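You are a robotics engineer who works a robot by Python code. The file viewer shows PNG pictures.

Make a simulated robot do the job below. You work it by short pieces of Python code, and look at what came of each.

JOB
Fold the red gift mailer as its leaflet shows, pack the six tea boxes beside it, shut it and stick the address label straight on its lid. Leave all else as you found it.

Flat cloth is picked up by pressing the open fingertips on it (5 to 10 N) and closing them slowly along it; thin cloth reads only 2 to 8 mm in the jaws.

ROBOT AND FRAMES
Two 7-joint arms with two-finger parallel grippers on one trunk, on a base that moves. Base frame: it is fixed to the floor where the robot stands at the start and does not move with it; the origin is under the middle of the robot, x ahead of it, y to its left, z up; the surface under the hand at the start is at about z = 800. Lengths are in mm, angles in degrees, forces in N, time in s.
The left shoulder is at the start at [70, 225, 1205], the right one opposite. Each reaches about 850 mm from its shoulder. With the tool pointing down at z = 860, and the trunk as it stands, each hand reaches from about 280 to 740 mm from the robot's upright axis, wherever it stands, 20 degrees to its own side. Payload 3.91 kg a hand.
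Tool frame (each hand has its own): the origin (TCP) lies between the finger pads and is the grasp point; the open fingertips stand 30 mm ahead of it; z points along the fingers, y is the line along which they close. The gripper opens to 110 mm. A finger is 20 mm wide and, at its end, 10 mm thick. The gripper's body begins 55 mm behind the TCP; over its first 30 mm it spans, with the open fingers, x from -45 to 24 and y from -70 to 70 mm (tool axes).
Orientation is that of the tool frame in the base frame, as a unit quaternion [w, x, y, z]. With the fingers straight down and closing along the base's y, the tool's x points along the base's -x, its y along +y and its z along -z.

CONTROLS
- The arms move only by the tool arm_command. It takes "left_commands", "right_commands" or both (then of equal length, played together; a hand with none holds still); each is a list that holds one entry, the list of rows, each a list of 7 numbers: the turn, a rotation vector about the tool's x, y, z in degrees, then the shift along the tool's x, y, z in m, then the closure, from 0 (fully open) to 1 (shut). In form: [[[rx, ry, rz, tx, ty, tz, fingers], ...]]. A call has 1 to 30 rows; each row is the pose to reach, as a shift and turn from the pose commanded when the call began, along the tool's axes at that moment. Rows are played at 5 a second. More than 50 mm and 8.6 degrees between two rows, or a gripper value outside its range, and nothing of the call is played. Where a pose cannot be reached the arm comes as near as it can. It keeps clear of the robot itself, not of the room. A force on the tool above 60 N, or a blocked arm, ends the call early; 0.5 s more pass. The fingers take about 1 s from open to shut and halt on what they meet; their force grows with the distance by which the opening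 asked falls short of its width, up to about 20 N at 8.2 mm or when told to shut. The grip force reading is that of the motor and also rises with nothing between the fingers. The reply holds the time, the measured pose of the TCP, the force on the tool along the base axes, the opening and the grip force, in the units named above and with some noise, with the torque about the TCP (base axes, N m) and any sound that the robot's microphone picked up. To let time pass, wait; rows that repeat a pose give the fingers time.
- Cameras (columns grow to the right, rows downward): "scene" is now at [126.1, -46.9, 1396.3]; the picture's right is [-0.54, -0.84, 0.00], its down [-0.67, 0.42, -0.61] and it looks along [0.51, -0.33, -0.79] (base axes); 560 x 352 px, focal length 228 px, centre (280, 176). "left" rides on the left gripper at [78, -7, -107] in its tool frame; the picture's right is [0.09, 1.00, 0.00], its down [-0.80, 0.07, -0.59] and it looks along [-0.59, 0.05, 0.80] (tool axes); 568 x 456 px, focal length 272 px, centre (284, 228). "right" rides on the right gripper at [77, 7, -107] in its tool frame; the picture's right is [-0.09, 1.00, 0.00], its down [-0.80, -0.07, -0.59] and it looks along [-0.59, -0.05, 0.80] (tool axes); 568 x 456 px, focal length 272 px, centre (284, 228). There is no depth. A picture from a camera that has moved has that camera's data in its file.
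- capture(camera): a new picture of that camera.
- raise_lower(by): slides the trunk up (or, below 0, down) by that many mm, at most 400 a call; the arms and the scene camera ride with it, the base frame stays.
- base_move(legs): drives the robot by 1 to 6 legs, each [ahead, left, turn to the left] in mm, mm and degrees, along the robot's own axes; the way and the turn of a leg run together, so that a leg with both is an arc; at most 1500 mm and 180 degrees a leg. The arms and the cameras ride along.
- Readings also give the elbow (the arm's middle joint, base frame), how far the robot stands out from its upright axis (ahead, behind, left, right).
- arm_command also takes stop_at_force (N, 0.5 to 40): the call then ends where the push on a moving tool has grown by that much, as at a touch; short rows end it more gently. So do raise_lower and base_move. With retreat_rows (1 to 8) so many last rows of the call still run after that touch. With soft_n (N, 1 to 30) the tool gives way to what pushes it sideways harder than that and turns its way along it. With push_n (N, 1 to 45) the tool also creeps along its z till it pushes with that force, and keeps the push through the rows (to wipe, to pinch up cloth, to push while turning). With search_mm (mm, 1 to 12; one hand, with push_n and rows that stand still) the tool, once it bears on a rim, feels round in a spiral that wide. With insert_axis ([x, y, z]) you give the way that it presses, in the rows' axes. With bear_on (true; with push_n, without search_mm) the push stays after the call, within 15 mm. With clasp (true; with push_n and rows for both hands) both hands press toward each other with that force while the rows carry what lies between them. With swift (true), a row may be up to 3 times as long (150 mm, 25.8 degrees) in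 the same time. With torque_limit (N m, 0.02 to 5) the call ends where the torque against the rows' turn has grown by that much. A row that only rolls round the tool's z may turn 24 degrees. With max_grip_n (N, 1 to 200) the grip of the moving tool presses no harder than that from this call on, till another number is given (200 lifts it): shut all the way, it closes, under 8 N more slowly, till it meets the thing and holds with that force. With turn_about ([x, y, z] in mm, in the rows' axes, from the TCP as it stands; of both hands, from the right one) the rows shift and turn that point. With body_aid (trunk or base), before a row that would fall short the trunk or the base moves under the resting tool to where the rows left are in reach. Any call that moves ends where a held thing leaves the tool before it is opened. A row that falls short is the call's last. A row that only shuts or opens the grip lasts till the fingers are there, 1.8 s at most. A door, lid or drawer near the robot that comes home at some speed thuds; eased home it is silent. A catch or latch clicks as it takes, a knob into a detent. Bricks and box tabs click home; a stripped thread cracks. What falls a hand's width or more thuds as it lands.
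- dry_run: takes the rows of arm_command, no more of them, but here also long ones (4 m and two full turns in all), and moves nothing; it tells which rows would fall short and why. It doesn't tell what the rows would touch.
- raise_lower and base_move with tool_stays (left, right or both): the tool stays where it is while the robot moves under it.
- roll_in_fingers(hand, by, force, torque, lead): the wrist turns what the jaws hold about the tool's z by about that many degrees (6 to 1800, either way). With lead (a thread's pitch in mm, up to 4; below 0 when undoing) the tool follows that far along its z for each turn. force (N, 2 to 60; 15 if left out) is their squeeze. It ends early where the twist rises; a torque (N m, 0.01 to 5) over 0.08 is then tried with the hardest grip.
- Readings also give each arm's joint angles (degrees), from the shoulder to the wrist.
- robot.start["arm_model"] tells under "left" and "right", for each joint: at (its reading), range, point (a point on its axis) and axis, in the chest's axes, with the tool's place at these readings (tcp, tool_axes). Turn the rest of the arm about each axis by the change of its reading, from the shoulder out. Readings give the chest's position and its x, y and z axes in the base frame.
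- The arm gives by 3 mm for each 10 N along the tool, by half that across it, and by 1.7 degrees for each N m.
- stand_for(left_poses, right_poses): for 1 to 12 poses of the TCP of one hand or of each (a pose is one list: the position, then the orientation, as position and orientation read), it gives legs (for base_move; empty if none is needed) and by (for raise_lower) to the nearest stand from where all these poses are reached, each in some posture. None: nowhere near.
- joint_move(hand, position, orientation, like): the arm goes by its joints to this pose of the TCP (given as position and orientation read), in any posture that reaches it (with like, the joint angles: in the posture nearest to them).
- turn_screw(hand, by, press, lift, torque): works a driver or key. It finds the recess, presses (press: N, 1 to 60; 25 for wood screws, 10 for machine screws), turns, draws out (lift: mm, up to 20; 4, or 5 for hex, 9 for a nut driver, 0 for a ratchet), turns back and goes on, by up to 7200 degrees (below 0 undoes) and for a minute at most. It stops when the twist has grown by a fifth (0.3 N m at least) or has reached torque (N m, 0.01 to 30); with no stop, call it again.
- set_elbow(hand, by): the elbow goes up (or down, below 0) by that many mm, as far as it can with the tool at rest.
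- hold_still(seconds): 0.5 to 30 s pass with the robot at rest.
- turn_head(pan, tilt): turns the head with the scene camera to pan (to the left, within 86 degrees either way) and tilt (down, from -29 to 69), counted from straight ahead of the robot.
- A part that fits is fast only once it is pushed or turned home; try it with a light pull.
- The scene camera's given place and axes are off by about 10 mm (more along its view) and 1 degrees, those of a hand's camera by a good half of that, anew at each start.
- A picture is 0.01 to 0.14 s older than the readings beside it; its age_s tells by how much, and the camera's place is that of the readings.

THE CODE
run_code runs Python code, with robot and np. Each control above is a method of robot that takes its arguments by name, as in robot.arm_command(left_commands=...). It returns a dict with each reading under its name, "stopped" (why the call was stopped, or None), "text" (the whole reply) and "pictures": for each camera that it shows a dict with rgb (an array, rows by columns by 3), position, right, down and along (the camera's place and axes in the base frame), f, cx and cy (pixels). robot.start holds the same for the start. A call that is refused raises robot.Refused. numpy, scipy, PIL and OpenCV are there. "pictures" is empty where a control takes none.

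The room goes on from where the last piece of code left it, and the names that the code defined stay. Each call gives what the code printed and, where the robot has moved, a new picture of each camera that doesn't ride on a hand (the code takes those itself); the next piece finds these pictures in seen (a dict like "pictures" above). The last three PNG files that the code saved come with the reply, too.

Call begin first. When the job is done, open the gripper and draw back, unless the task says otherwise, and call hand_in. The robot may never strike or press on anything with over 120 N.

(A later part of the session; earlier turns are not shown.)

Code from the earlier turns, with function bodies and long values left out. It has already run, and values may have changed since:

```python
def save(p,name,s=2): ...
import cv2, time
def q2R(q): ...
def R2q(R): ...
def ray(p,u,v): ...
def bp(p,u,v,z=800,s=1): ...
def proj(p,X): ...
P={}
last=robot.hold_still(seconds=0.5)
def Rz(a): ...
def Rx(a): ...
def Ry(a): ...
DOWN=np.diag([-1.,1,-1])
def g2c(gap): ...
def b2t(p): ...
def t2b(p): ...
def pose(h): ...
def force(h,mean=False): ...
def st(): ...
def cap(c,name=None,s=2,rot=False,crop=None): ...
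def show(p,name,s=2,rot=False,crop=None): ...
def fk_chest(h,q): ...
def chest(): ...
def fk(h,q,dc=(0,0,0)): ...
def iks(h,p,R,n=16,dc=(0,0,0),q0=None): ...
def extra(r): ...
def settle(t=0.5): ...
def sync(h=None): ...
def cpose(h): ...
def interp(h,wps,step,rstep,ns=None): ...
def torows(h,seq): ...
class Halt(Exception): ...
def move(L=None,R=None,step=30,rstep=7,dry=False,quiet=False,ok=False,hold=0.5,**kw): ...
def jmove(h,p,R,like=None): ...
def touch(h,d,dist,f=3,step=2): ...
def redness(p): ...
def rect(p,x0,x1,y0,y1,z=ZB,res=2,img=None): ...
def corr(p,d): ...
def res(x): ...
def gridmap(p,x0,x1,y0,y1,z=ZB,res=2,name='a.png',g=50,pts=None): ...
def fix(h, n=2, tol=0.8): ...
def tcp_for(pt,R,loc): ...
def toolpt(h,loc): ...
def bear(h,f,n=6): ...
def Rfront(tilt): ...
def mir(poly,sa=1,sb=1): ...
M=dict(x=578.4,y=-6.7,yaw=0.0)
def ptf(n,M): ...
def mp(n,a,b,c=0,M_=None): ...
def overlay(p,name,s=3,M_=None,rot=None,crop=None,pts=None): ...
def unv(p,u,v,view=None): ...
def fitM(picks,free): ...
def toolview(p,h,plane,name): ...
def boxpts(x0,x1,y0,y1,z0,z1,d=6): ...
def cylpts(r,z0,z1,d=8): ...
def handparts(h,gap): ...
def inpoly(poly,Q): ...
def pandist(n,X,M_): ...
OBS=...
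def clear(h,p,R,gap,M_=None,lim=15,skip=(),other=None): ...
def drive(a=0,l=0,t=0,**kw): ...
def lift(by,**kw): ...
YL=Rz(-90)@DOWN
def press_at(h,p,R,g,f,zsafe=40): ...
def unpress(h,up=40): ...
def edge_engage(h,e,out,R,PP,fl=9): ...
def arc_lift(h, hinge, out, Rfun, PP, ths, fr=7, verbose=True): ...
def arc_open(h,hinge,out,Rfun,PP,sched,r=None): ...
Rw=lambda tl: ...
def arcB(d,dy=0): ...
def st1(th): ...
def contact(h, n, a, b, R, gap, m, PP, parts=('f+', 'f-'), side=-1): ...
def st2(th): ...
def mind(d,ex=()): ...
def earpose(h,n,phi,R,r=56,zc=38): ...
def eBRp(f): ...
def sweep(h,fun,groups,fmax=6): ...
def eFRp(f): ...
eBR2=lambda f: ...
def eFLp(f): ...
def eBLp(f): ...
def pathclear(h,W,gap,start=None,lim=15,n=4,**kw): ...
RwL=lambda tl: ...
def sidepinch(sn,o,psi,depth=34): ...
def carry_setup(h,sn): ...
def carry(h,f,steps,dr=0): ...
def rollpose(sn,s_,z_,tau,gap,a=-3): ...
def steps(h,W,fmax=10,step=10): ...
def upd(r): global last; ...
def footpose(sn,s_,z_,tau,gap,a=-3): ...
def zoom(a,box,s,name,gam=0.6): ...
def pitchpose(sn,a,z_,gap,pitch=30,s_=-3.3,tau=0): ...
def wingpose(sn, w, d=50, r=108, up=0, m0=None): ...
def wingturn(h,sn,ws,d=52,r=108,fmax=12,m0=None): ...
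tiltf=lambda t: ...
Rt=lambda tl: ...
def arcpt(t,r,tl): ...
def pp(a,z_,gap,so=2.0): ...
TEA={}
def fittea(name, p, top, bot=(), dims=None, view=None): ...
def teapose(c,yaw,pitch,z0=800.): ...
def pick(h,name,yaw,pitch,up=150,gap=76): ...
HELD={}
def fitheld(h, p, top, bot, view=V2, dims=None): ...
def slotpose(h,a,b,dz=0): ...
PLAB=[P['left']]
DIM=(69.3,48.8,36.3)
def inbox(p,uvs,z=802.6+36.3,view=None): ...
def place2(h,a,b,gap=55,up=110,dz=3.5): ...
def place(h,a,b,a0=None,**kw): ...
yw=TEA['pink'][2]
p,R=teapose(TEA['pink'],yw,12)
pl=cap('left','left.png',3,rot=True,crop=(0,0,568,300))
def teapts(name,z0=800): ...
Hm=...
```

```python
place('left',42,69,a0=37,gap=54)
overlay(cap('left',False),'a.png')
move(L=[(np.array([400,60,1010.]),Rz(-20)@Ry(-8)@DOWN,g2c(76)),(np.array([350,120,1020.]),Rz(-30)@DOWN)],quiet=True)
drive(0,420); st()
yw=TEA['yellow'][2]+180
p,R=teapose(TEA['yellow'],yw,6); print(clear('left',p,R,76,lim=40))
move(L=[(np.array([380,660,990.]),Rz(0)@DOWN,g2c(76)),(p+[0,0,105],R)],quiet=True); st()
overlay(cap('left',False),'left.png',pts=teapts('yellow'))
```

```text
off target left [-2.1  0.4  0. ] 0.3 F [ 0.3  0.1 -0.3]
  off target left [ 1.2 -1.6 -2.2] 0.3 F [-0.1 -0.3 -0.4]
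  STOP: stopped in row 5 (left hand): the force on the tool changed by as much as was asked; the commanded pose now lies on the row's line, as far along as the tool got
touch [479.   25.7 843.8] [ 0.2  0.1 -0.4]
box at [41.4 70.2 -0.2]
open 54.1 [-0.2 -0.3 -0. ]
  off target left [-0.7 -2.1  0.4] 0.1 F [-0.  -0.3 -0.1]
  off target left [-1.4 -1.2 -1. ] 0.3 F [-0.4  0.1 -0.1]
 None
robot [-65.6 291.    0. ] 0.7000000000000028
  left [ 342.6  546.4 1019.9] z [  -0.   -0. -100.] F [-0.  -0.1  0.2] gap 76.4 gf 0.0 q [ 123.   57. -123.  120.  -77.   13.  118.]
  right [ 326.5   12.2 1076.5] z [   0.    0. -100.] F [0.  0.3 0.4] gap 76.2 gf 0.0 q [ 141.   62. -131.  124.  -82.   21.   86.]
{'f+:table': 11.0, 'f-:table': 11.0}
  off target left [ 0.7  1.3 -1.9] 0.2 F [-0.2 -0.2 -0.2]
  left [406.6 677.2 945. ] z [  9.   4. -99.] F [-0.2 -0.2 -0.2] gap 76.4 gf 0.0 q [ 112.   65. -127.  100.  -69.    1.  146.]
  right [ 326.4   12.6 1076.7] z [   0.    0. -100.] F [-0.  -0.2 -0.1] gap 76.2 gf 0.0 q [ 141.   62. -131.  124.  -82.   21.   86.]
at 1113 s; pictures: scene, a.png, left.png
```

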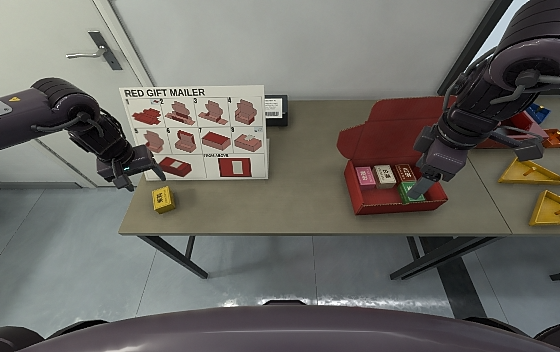

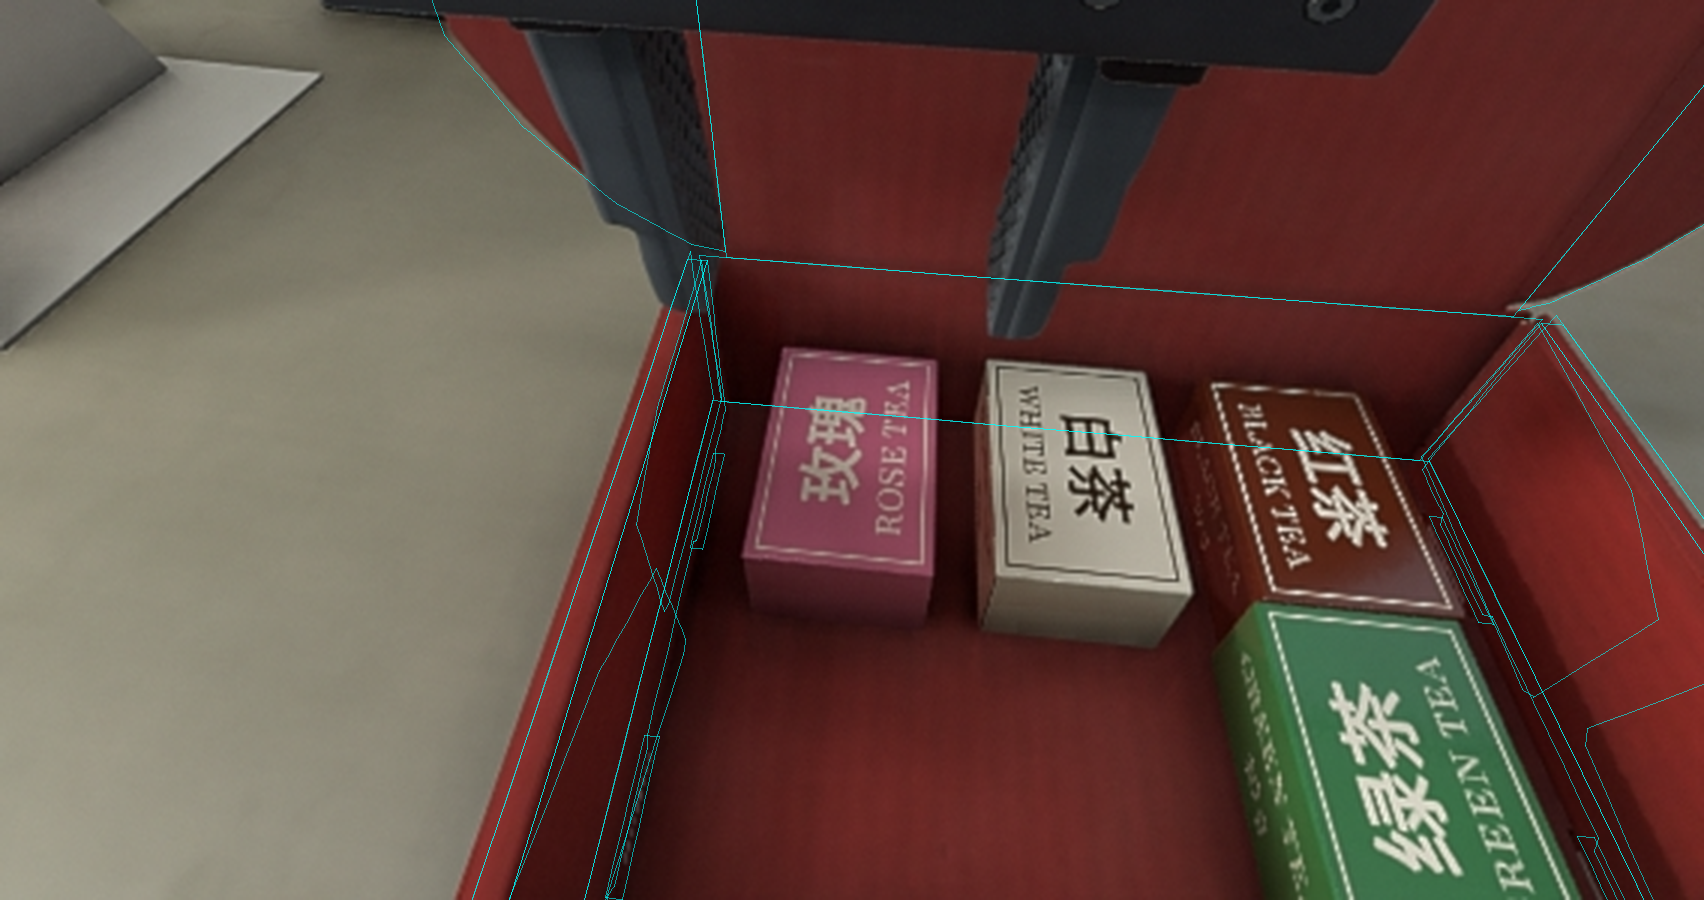

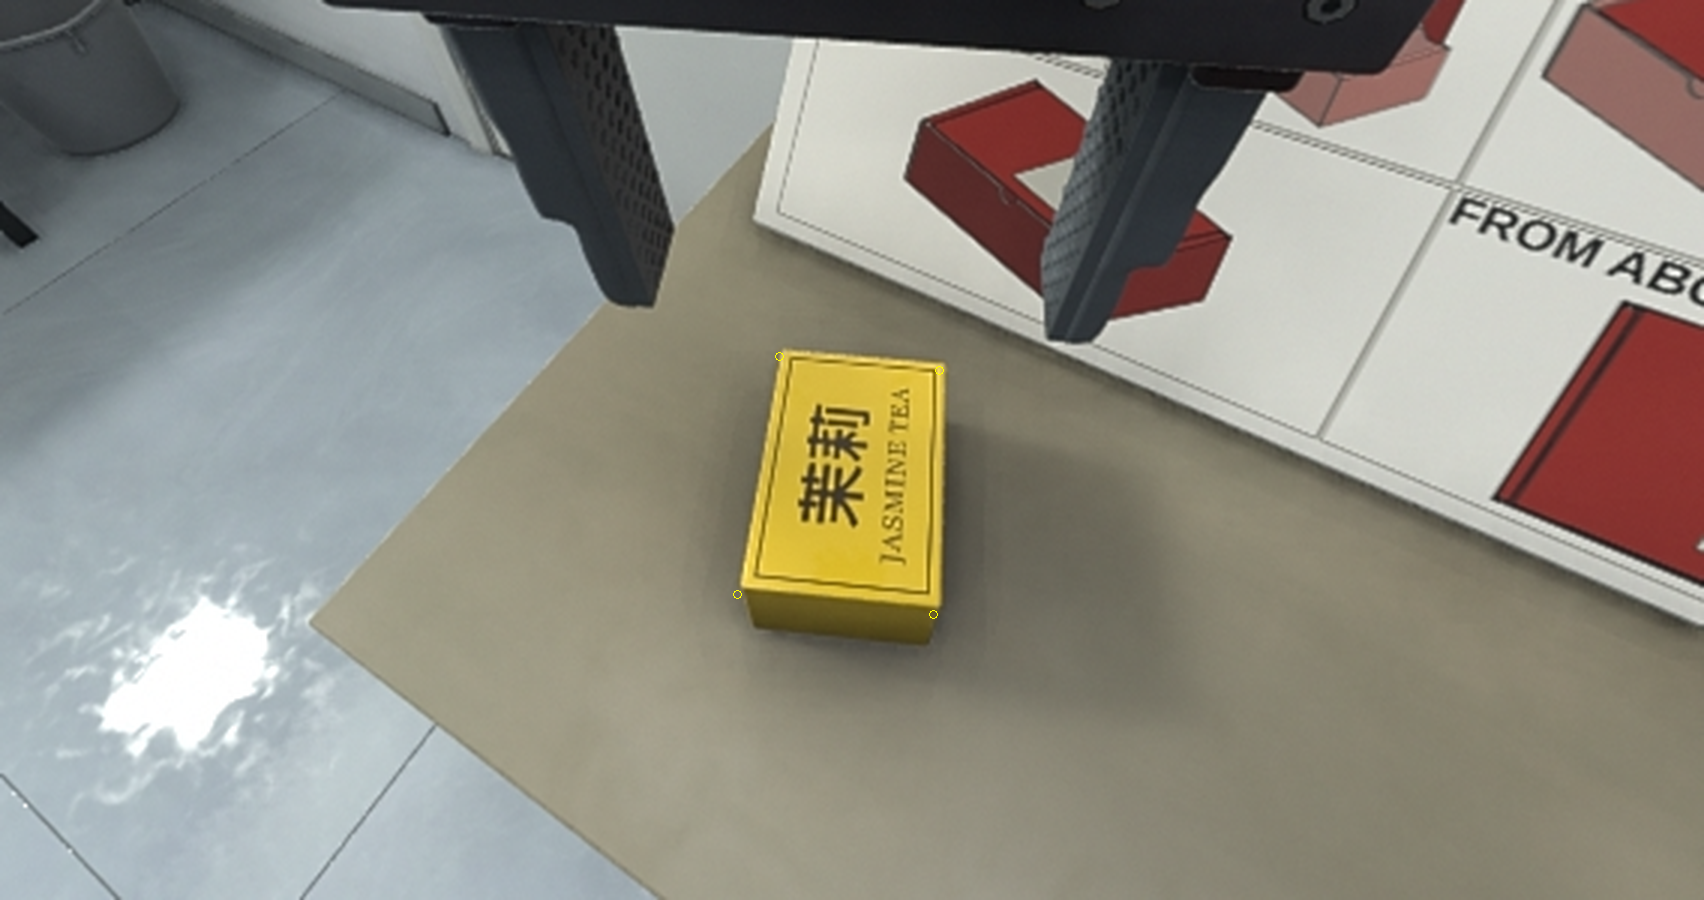

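```python
fittea('yellow',P['left'],[(782,349),(741,588),(940,607),(945,362)],[(1,755,627),(2,928,644)],dims=DIM)
yw=TEA['yellow'][2]+180; assert 15<yw<32
pick('left','yellow',yw,6)
HELD['left']=(HELD['left'][0]*[1,0,1]+[0,0.3,0.5],6); print(HELD['left'])
move(L=[(np.array([350,540,1020.]),Rz(-30)@Ry(-6)@DOWN)],quiet=True)
drive(-30,-510)
move(L=[slotpose('left',-35,5,110)],quiet=True); st()
assert last['left_joint angles'][6]<166
move(L=[slotpose('left',-35,5,55)],step=12,quiet=True,stop_at_force=3); fix('left')
overlay(cap('left',False),'left.png')
```

```text
yellow [ 410.   676.2 -156.3] res [-0.5 -0.5 -0.9  0.6  0.4  0.6  0.8 -0.5  0.  -0.3  0.3 -0.4]
  off target left [-0.8 -1.6 -3. ] 0.2 F [ 0.1 -0.2  0.2]
  off target left [-0.1  2.3  0.4] 0.4 F [0.2 0.1 0.1]
gap 48.9 8.6 [0.2 0.1 0.3] err [1.6 1.7 0.1]
lifted 48.9 [ 0.3 -0.2 -0.4]
(array([ 4.3,  0.3, 42.3]), 6)
  off target left [ 2.3 -1.8 -0.2] 0.5 F [ 0.7  0.2 -0.6]
 None
robot [ -97.8 -214.5    0. ] 0.40000000000000213
  left [413.4 -43.7 954.4] z [ 11.   0. -99.] F [-0.4 -0.1 -0.8] gap 48.9 gf 9.3 q [ 102.   37. -114.  100.  -70.    1.  156.]
  right [ 302.2 -493.1 1077.4] z [   0.    0. -100.] F [0.5 0.2 0.5] gap 76.2 gf 0.1 q [ 141.   62. -131.  124.  -82.   21.   86.]
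at 1139 s; pictures: scene, left.png
```

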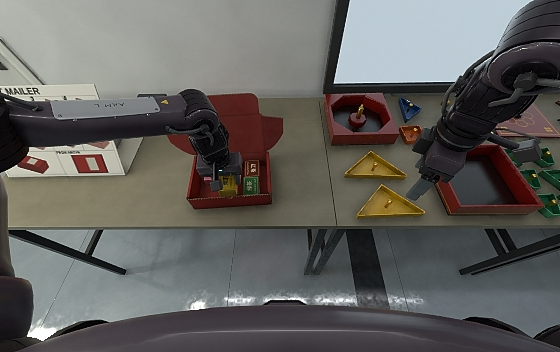

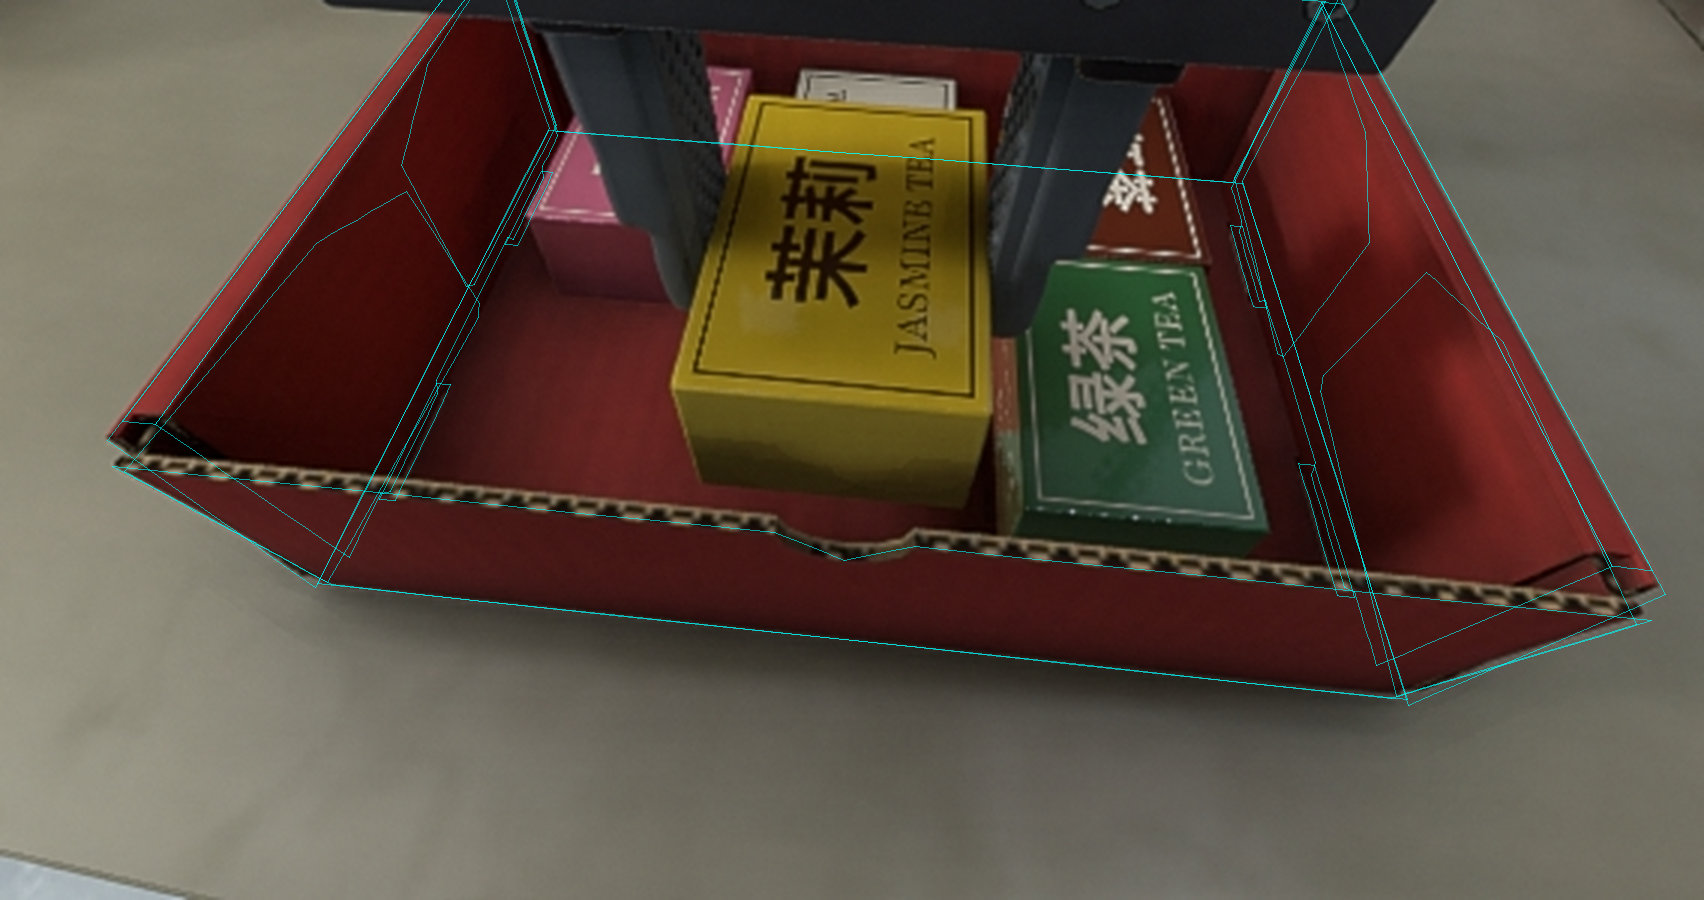

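```python
place('left',-26.5,5,a0=-34.5,gap=54)
overlay(cap('left',False),'a.png')
move(L=[(np.array([380,-10,1030.]),Rz(-20)@DOWN,g2c(76)),(np.array([380,10,1170.]),Rz(-50)@DOWN)],R=[(np.array([330,-470,1110.]),Rz(60)@DOWN),(np.array([380,-450,1170.]),Rz(60)@DOWN)],quiet=True); st()
drive(30,520); st()
cap('scene','scene.png',2)
```

```text
off target left [-0.1  1.7 -2. ] 0.2 F [-0.1 -0.2 -0.6]
  STOP: stopped in row 4 (left hand): the force on the tool changed by as much as was asked; the commanded pose now lies on the row's line, as far along as the tool got
touch [423.6 -43.9 846.5] [-0.3 -0.3 -0.6]
box at [-25.2   4.5   1.5]
open 54.2 [-0.   0.  -0.2]
  off target left [-1.7  1.2 -0.1] 0.1 F [ 0.1 -0.5  0.5]
  off target left [-1.  -3.3 -2.5] 0.5 F [-0.4  0.   0. ]
  off target right [-2.1 -2.9  2.5] 0.2 F [-0.3 -0.1 -0.3]
  left [ 379.     6.7 1167.5] z [   0.   -0. -100.] F [-0.4  0.   0. ] gap 76.2 gf 0.1 q [ 147.   35. -133.  103.  -76.   41.   96.]
  right [ 377.9 -452.9 1172.5] z [   0.    0. -100.] F [-0.3 -0.1 -0.3] gap 76.2 gf 0.0 q [ 149.   38. -135.  103.  -78.   41.   82.]
 None
robot [-69.4 305.1   0. ] 0.5
  left [ 402.4  527.9 1167. ] z [   0.   -0. -100.] F [-0.2  0.1 -0.1] gap 76.2 gf 0.1 q [ 147.   35. -133.  103.  -76.   41.   95.]
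  right [ 402.9   68.5 1173.2] z [   0.    0. -100.] F [-0.2 -0.4  0.3] gap 76.2 gf 0.0 q [ 149.   38. -135.  103.  -78.   41.   82.]
at 1160 s; pictures: scene, a.png, scene.png
```

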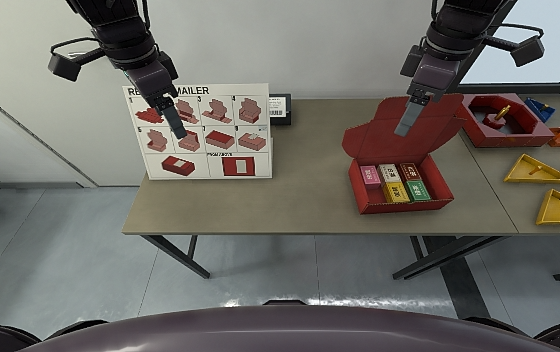

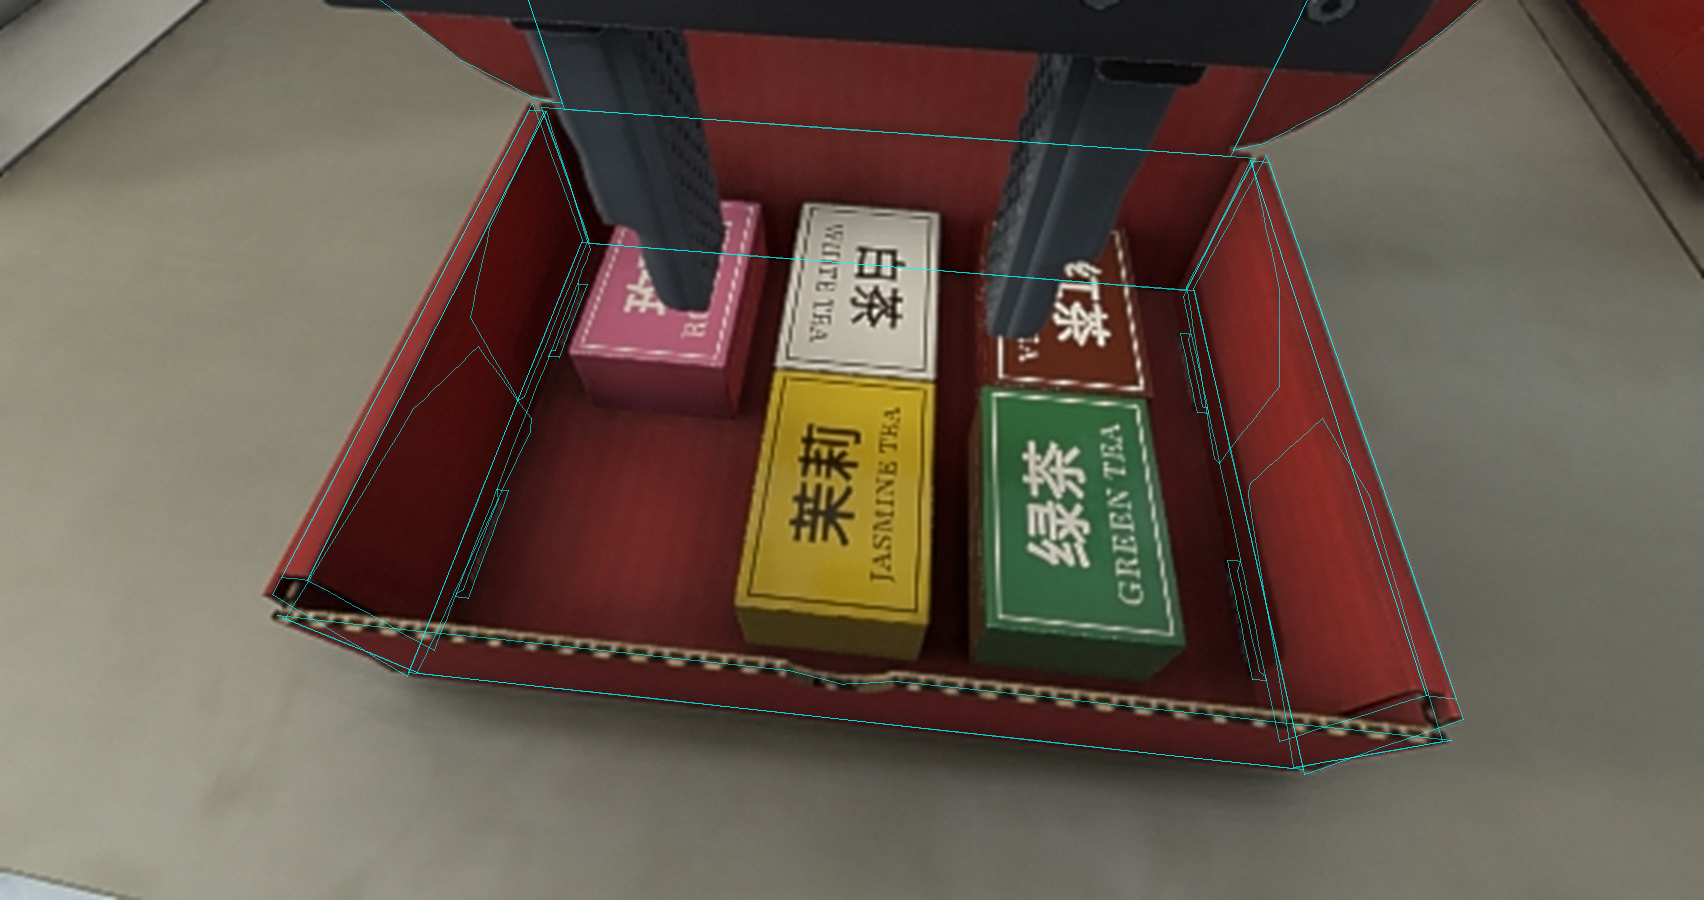

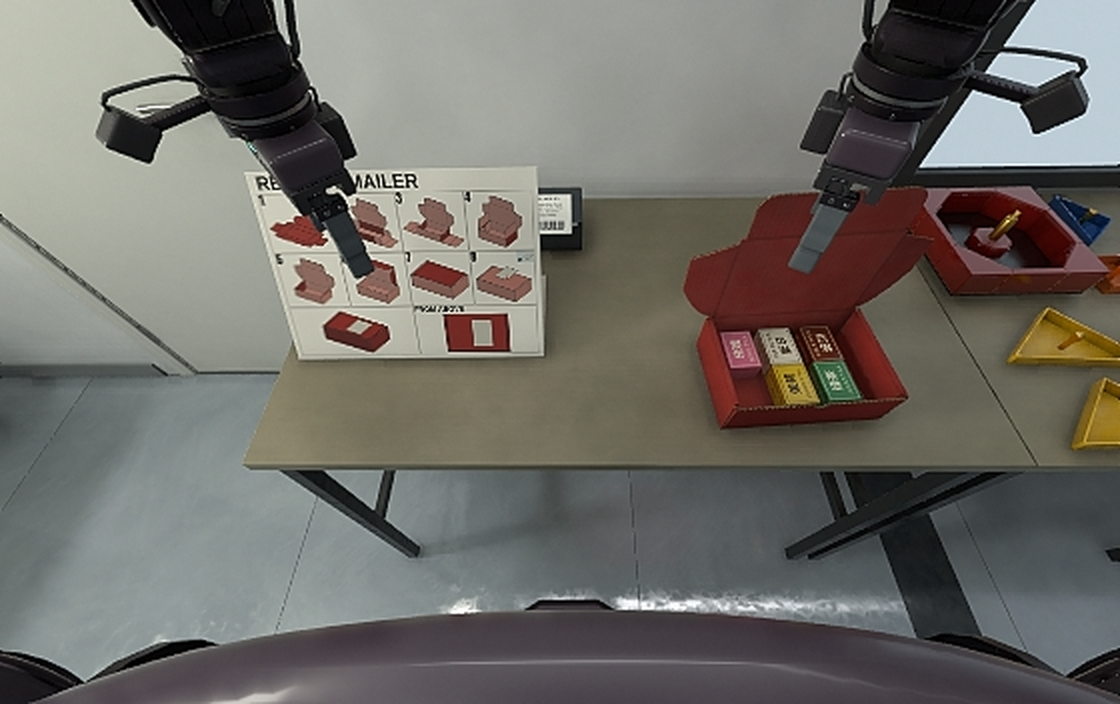

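```python
ps=P['scene']; print(bp(ps,415,553,z=0,s=2),bp(ps,795,555,z=0,s=2), last['stands out'])
drive(280); st(); print(b2t(last['left_elbow']))
W=[(np.array([800,540,1150.]),Rz(-60)@DOWN),(np.array([820,540,1050.]),YL)]
print(pathclear('left',W,76,lim=40)); move(L=W,dry=True)
```

```text
[344. 759.   0.] [ 339.5 -356.1    0. ] [531.0, 265.0, 465.0, 477.0]
 None
robot [208.7 306.3   0. ] 0.7000000000000028
  left [ 677.5  532.4 1167.4] z [   0.    0. -100.] F [ 0.1 -0.   0.2] gap 76.2 gf 0.0 q [ 147.   35. -133.  103.  -76.   41.   95.]
  right [ 682.5   74.1 1172.1] z [   0.    0. -100.] F [-0.1  0.2 -0.3] gap 76.2 gf 0.2 q [ 149.   38. -135.  103.  -78.   41.   82.]
[ 422.4  694.3 1450.7]
{'f-:leaflet': 53.4}
dry: every row is in reach
at 1163 s; pictures: scene
```

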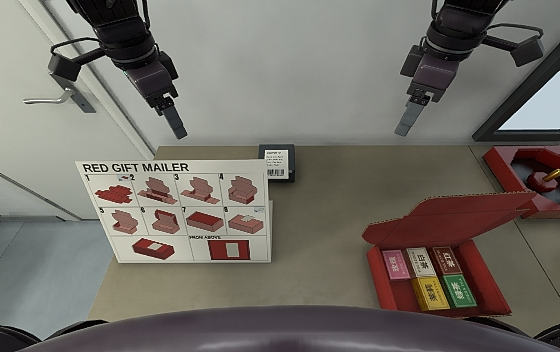

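```python
move(L=W,quiet=True); st()
pl=cap('left','left.png',3,rot=True,crop=(0,0,568,300))
```

```text
left [ 820.2  538.2 1049.2] z [   0.    0. -100.] F [-0.2 -0.2 -0.1] gap 76.2 gf 0.1 q [ 118.   19. -135.   66.  -68.   38.   42.]
  right [ 682.7   73.9 1171.6] z [   0.    0. -100.] F [-0.3  0.2 -0.1] gap 76.2 gf 0.1 q [ 149.   38. -135.  103.  -78.   41.   82.]
at 1166 s; pictures: scene, left.png
```

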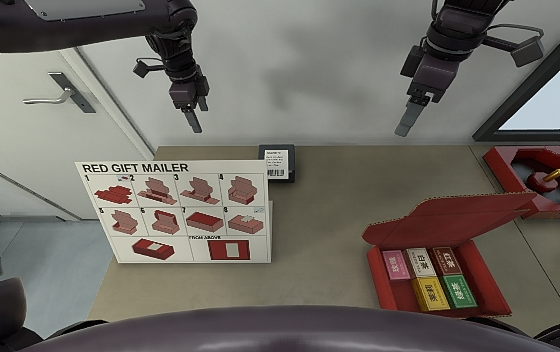

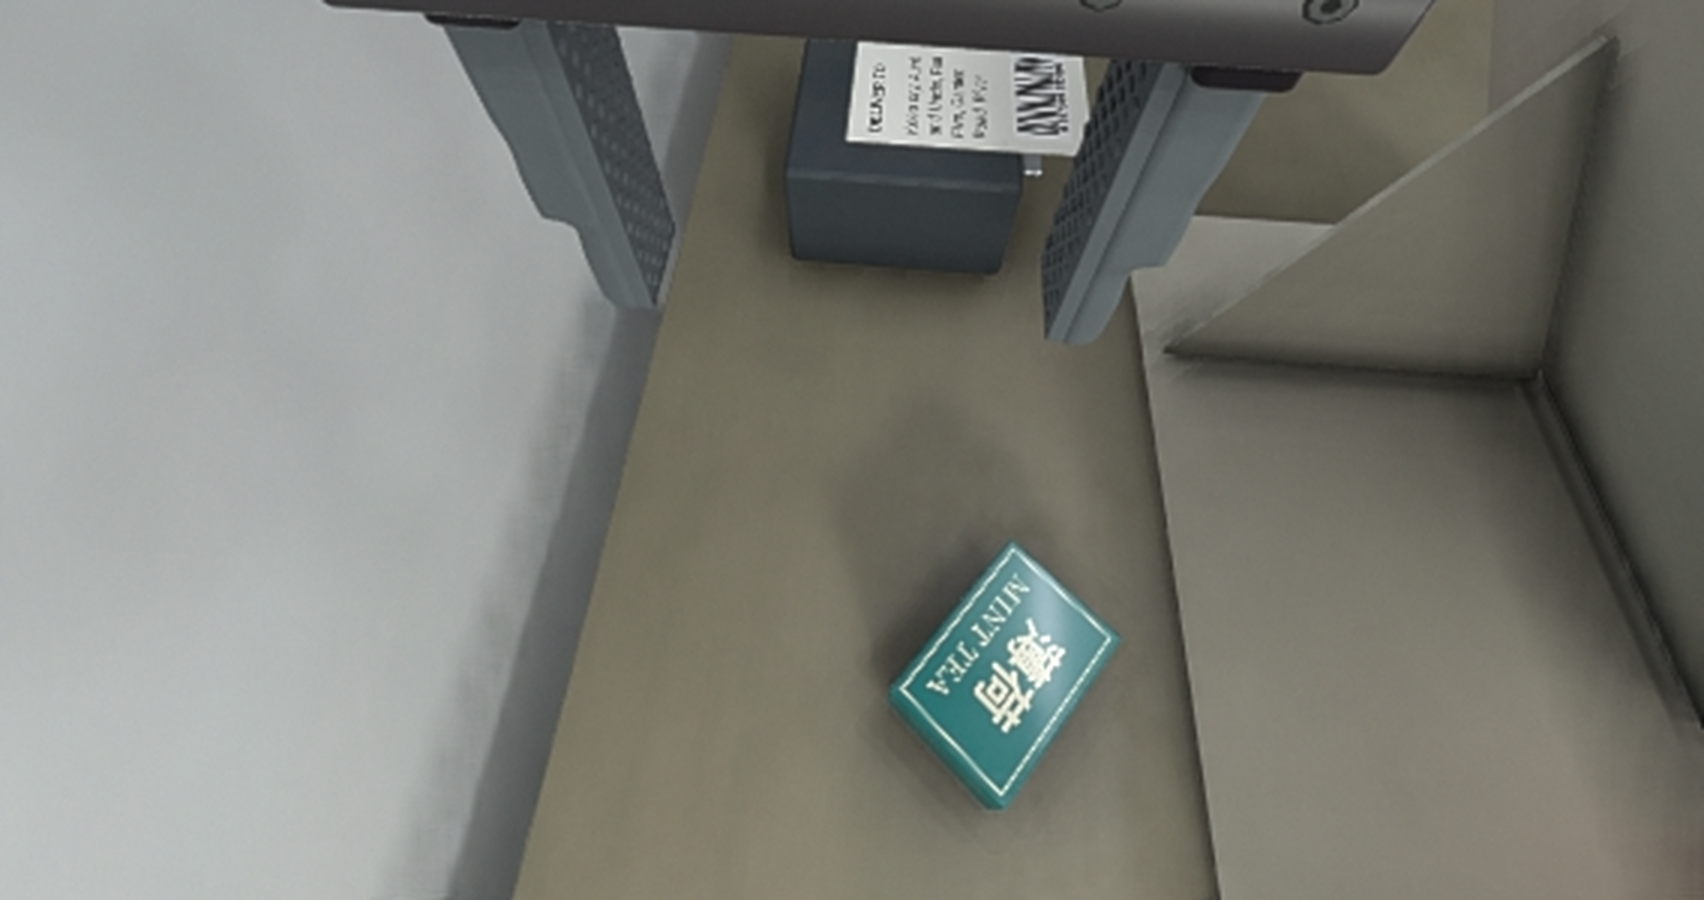

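```python
PLAB.append(pl)
fittea('teal',pl,[(1011,541),(891,690),(1002,806),(1122,636)],[],dims=DIM)
print('plate edge',[bp(pl,*unv(pl,u,v),z=803) for u,v in((1132,282),(1220,895))],'gusset foot',bp(pl,*unv(pl,1165,351),z=803))
yw=(TEA['teal'][2]+180+180)%360-180; print(yw)
p,R=teapose(TEA['teal'],yw,6); print(p,clear('left',p,R,76,lim=40))
move(L=[(p+[0,0,160],R),(p,R)],dry=True)
q=iks('left',p,R,n=1,q0=np.array(last['left_joint angles'],float))[0]; print(np.round(q)); print(fk('left',q)[2])
```

```text
teal [760.7 578.6  51.5] res [-0.2  0.9  0.1  0.4 -0.3 -1.   0.4 -0.1]
plate edge [array([687.7, 394.6, 803. ]), array([685.2, 637.6, 803. ])] gusset foot [676.2 432.8 803. ]
-128.53379498567347
[761.8 580.1 841.9] {'f+:table': 11.0, 'f-:table': 11.0, 'f-:leaflet': 15.5, 'body:leaflet': 6.7, 'wrist:leaflet': 24.0}
dry: every row is in reach
[  89.   33. -119.   65.  -63.   17.   -4.]
[[ 276.3  464.8 1246.6]
 [ 275.2  534.8 1246.6]
 [ 349.8  585.3 1245.1]
 [ 533.3  688.4 1231.7]
 [ 766.6  583.5 1104.4]
 [ 774.3  595.7 1030.9]
 [ 770.6  591.2  976.2]]
at 1166 s; pictures: scene
```

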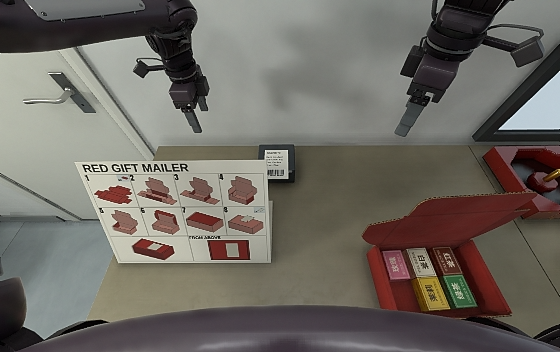

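```python
def fore(h):
    q=np.array(last[h+'_joint angles'],float); pts=fk(h,q)[2]; e=b2t(last[h+'_elbow']); w=pts[4]
    a=np.array([630,1065.]); u=(e-w)[[0,2]]; v=a-w[[0,2]]; t=np.clip(v@u/(u@u),0,1)
    return e,round(float(np.linalg.norm(v-t*u)),1)
move(L=[(p+[15,0,170],R),(p+[0,0,100],R)],quiet=True); st(); print(fore('left'))
overlay(cap('left',False),'left.png',pts=teapts('teal'))
```

```text
off target left [ 3.4 -0.7 -0.1] 0.1 F [-0.2  0.2  0.1]
  left [765.2 579.4 941.8] z [ -6.  -8. -99.] F [-0.2  0.2  0.1] gap 76.2 gf 0.2 q [ 106.   36. -126.   76.  -67.   24.    0.]
  right [ 682.5   74.4 1171.8] z [   0.    0. -100.] F [ 0.1 -0.4  0.1] gap 76.2 gf 0.1 q [ 149.   38. -135.  103.  -78.   41.   82.]
(array([ 519.2,  699. , 1304.8]), 176.8)
at 1170 s; pictures: scene, left.png
```

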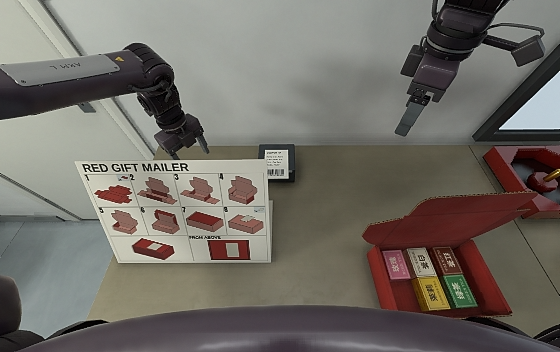

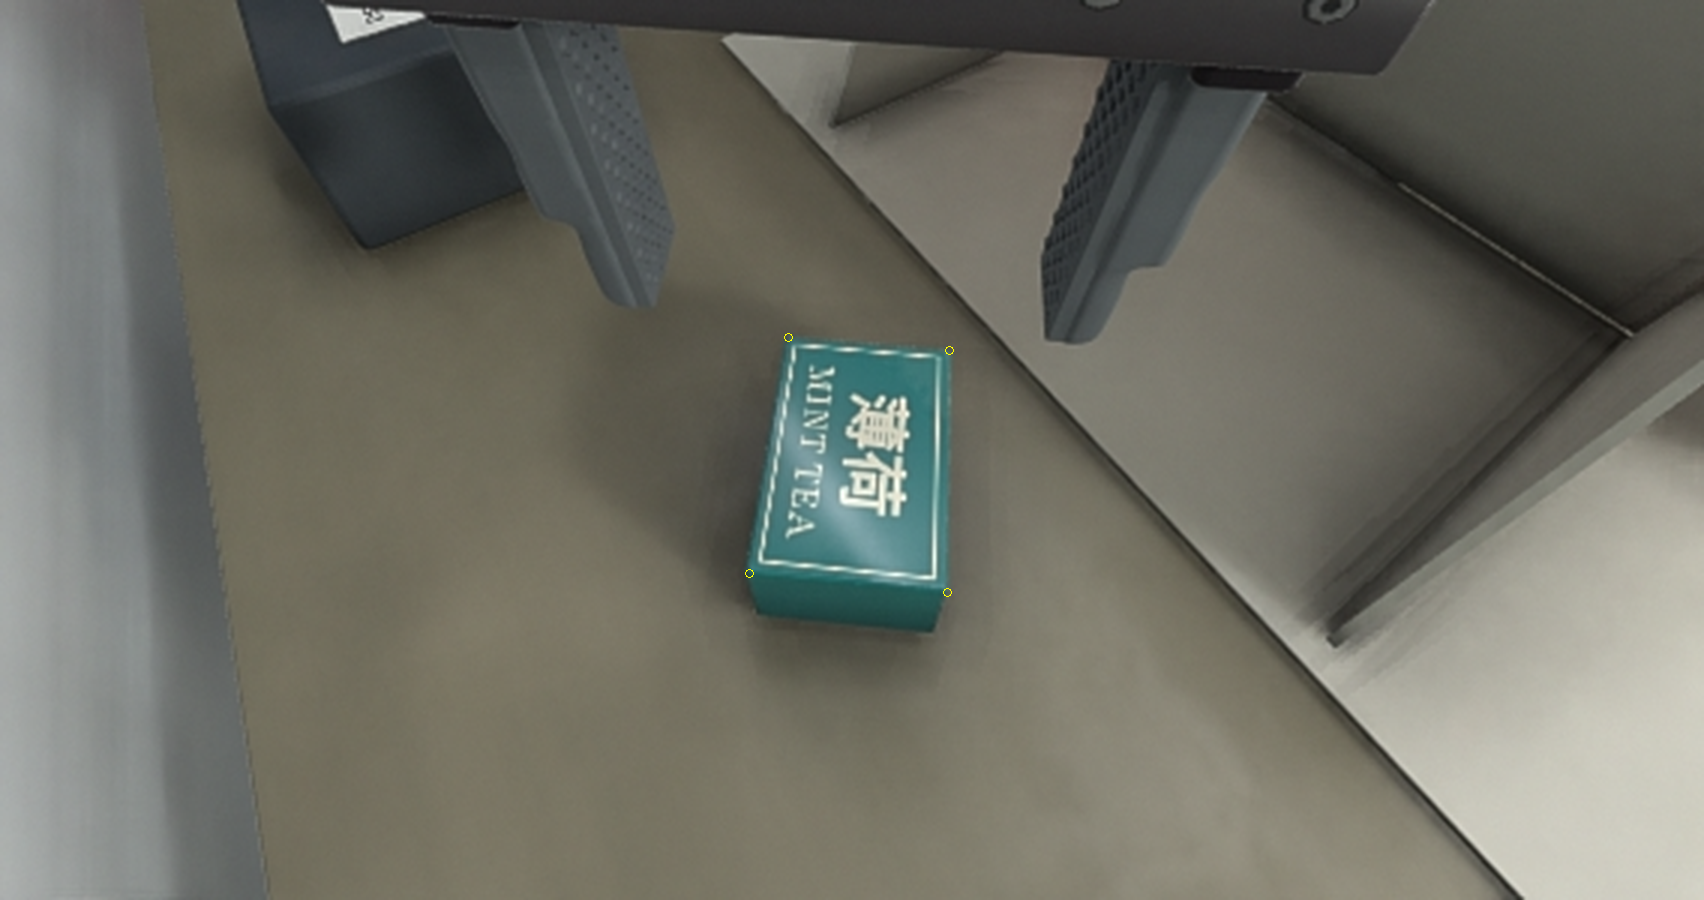

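```python
pick('left','teal',yw,6); print(fore('left'))
HELD['left']=(HELD['left'][0]*[1,0,1]+[0,0.3,0.5],6); print(HELD['left'])
move(L=[(np.array([775,560,1100.]),Rz(-100)@Ry(-6)@DOWN),(np.array([760,545,1170.]),Rz(-70)@Ry(-6)@DOWN),(np.array([680,535,1170.]),Rz(-50)@Ry(-6)@DOWN)],quiet=True); st()
assert 42<last['left_finger_gap']<51
drive(-290); drive(0,-450); st()
move(L=[(np.array([390,50,1020.]),Rz(-20)@Ry(-6)@DOWN),slotpose('left',-35,69.5,110)],quiet=True); st()
assert last['left_joint angles'][6]<166
move(L=[slotpose('left',-35,69.5,55)],step=12,quiet=True,stop_at_force=3); fix('left')
overlay(cap('left',False),'left.png')
```

```text
off target left [2.9 1.  1.1] 0.2 F [0.6 0.1 0.4]
  off target left [-2.5  0.1 -1.1] 0.2 F [-0.1 -0.1 -0.2]
  off target left [-2.  -0.1  0.1] 0.4 F [ 0.3 -0.3 -0.2]
gap 49.1 9.8 [ 0.2  0.1 -0.1] err [-1.   0.2  1.6]
  off target left [1.  2.5 0.1] 0.5 F [-0.8 -0.2 -0.6]
lifted 49.1 [-0.8 -0.2 -0.6]
(array([ 509. ,  709.3, 1314.4]), 213.8)
(array([ 3.2,  0.3, 43.9]), 6)
  left [ 679.6  533.2 1169.6] z [  7.  -8. -99.] F [-0.   0.1 -0.1] gap 49.1 gf 9.5 q [ 144.   43. -128.  106.  -76.   36.   96.]
  right [ 682.    74.3 1171.9] z [   0.    0. -100.] F [ 0.1 -0.3  0.1] gap 76.2 gf 0.1 q [ 148.   38. -135.  104.  -77.   40.   83.]
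 None
robot [-82.  304.2   0. ] 0.7000000000000028
 None
robot [ -80.9 -139.1    0. ] 0.9000000000000021
  left [ 393.8   82.9 1169.4] z [  7.  -8. -99.] F [ 0.3 -0.1 -0.6] gap 49.1 gf 9.3 q [ 144.   43. -128.  106.  -76.   36.   96.]
  right [ 394.2 -377.1 1172.2] z [   0.    0. -100.] F [-0.   0.1  0. ] gap 76.2 gf 0.0 q [ 148.   38. -135.  104.  -77.   40.   83.]
  off target left [ 1.9  0.6 -1.8] 0.2 F [-0.5 -0.3 -0.8]
  left [409.7  20.8 954.8] z [ 10.   1. -99.] F [-0.5 -0.3 -0.8] gap 49.1 gf 9.3 q [ 108.   35. -120.  105.  -66.    4.  161.]
  right [ 394.2 -377.5 1172.1] z [   0.    0. -100.] F [-0.1 -0.4 -0.1] gap 76.2 gf 0.1 q [ 148.   38. -135.  104.  -77.   40.   83.]
  off target left [ 0.7  0.3 -2.2] 0.2 F [-0.   0.3 -0.2]
at 1202 s; pictures: scene, left.png
```

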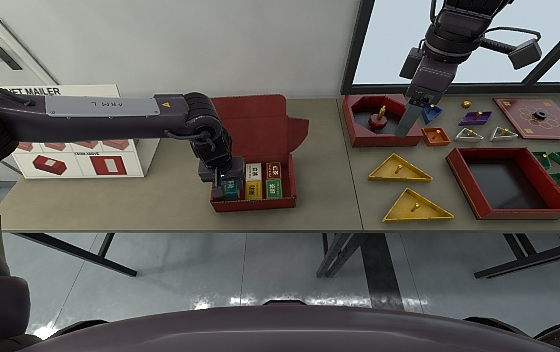

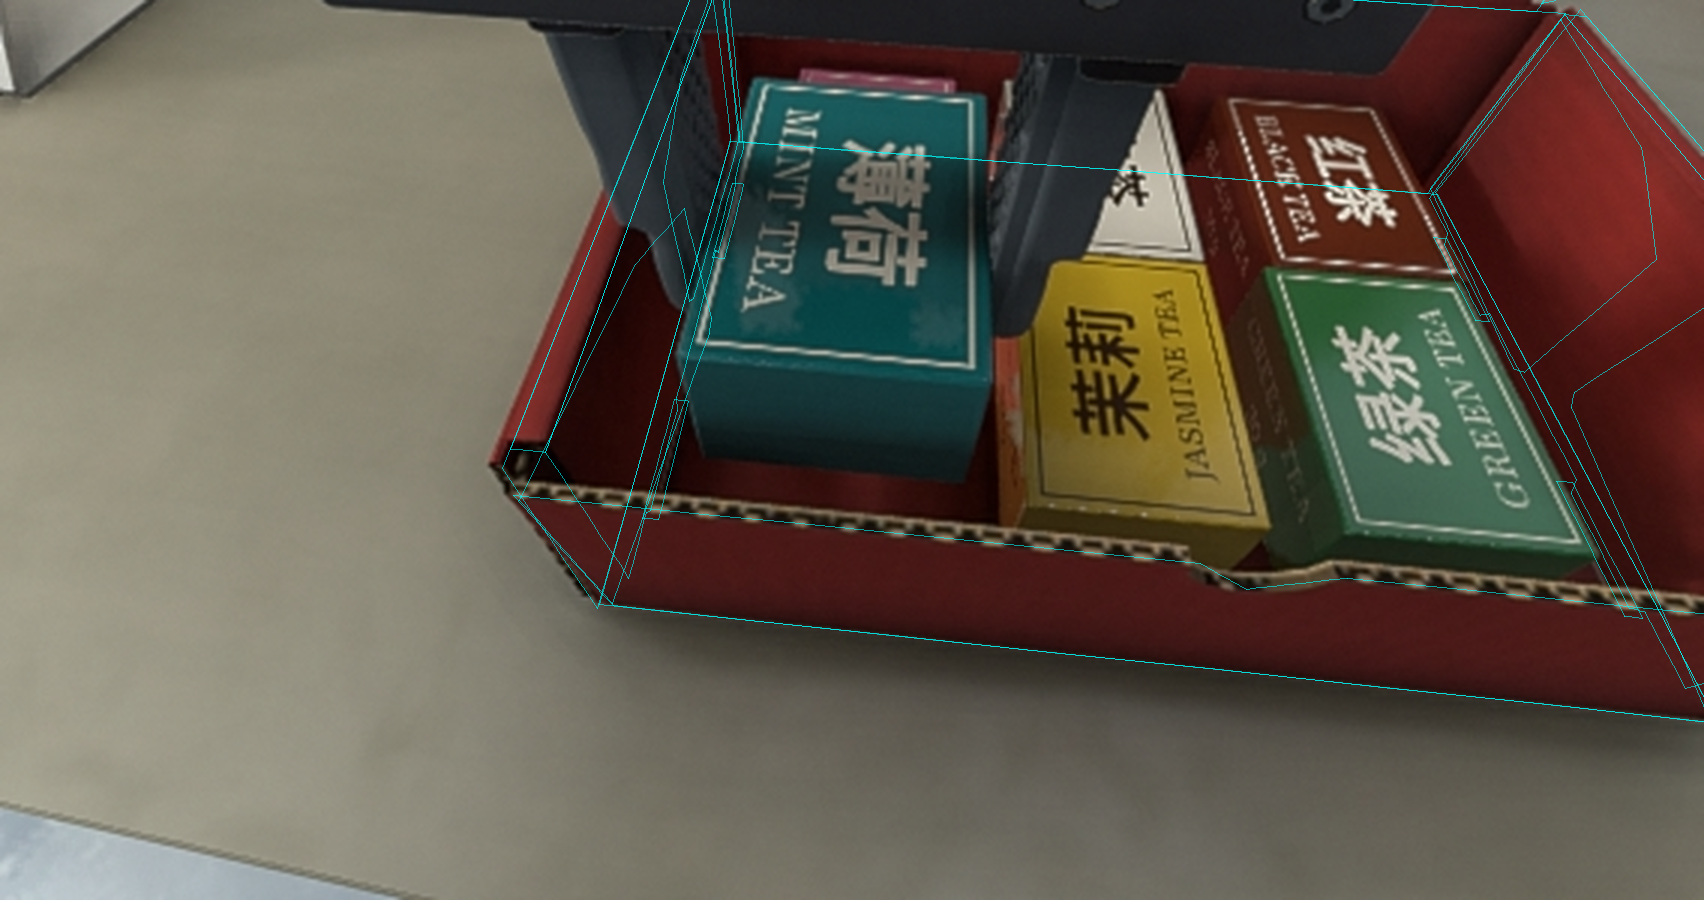

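```python
M['x']+=0.7; M['y']+=0.7
place('left',-27.5,69,a0=-35,gap=54)
move(L=[(np.array([400,60,1010.]),Rz(-30)@DOWN,0.0)],quiet=True)
overlay(cap('left',False),'left.png')
```

```text
off target left [-1.3 -1.3 -1.8] 0.4 F [-0.3 -0.1 -1. ]
  off target left [ 1.2  2.5 -0.5] 0.2 F [ 0.3  0.1 -0.3]
  off target left [ 2.   0.1 -1. ] 0.2 F [-1.  -0.1 -0.1]
  STOP: stopped in row 5 (left hand): the force on the tool changed by as much as was asked; the commanded pose now lies on the row's line, as far along as the tool got
touch [416.8  21.9 845. ] [ 0.2 -0.2 -0.4]
box at [-26.8  69.8  -1.5]
open 54.3 [ 0.2  0.2 -0.2]
  off target left [-3.2 -0.7  0.8] 0.5 F [0.2 0.1 0.4]
at 1217 s; pictures: scene, left.png
```

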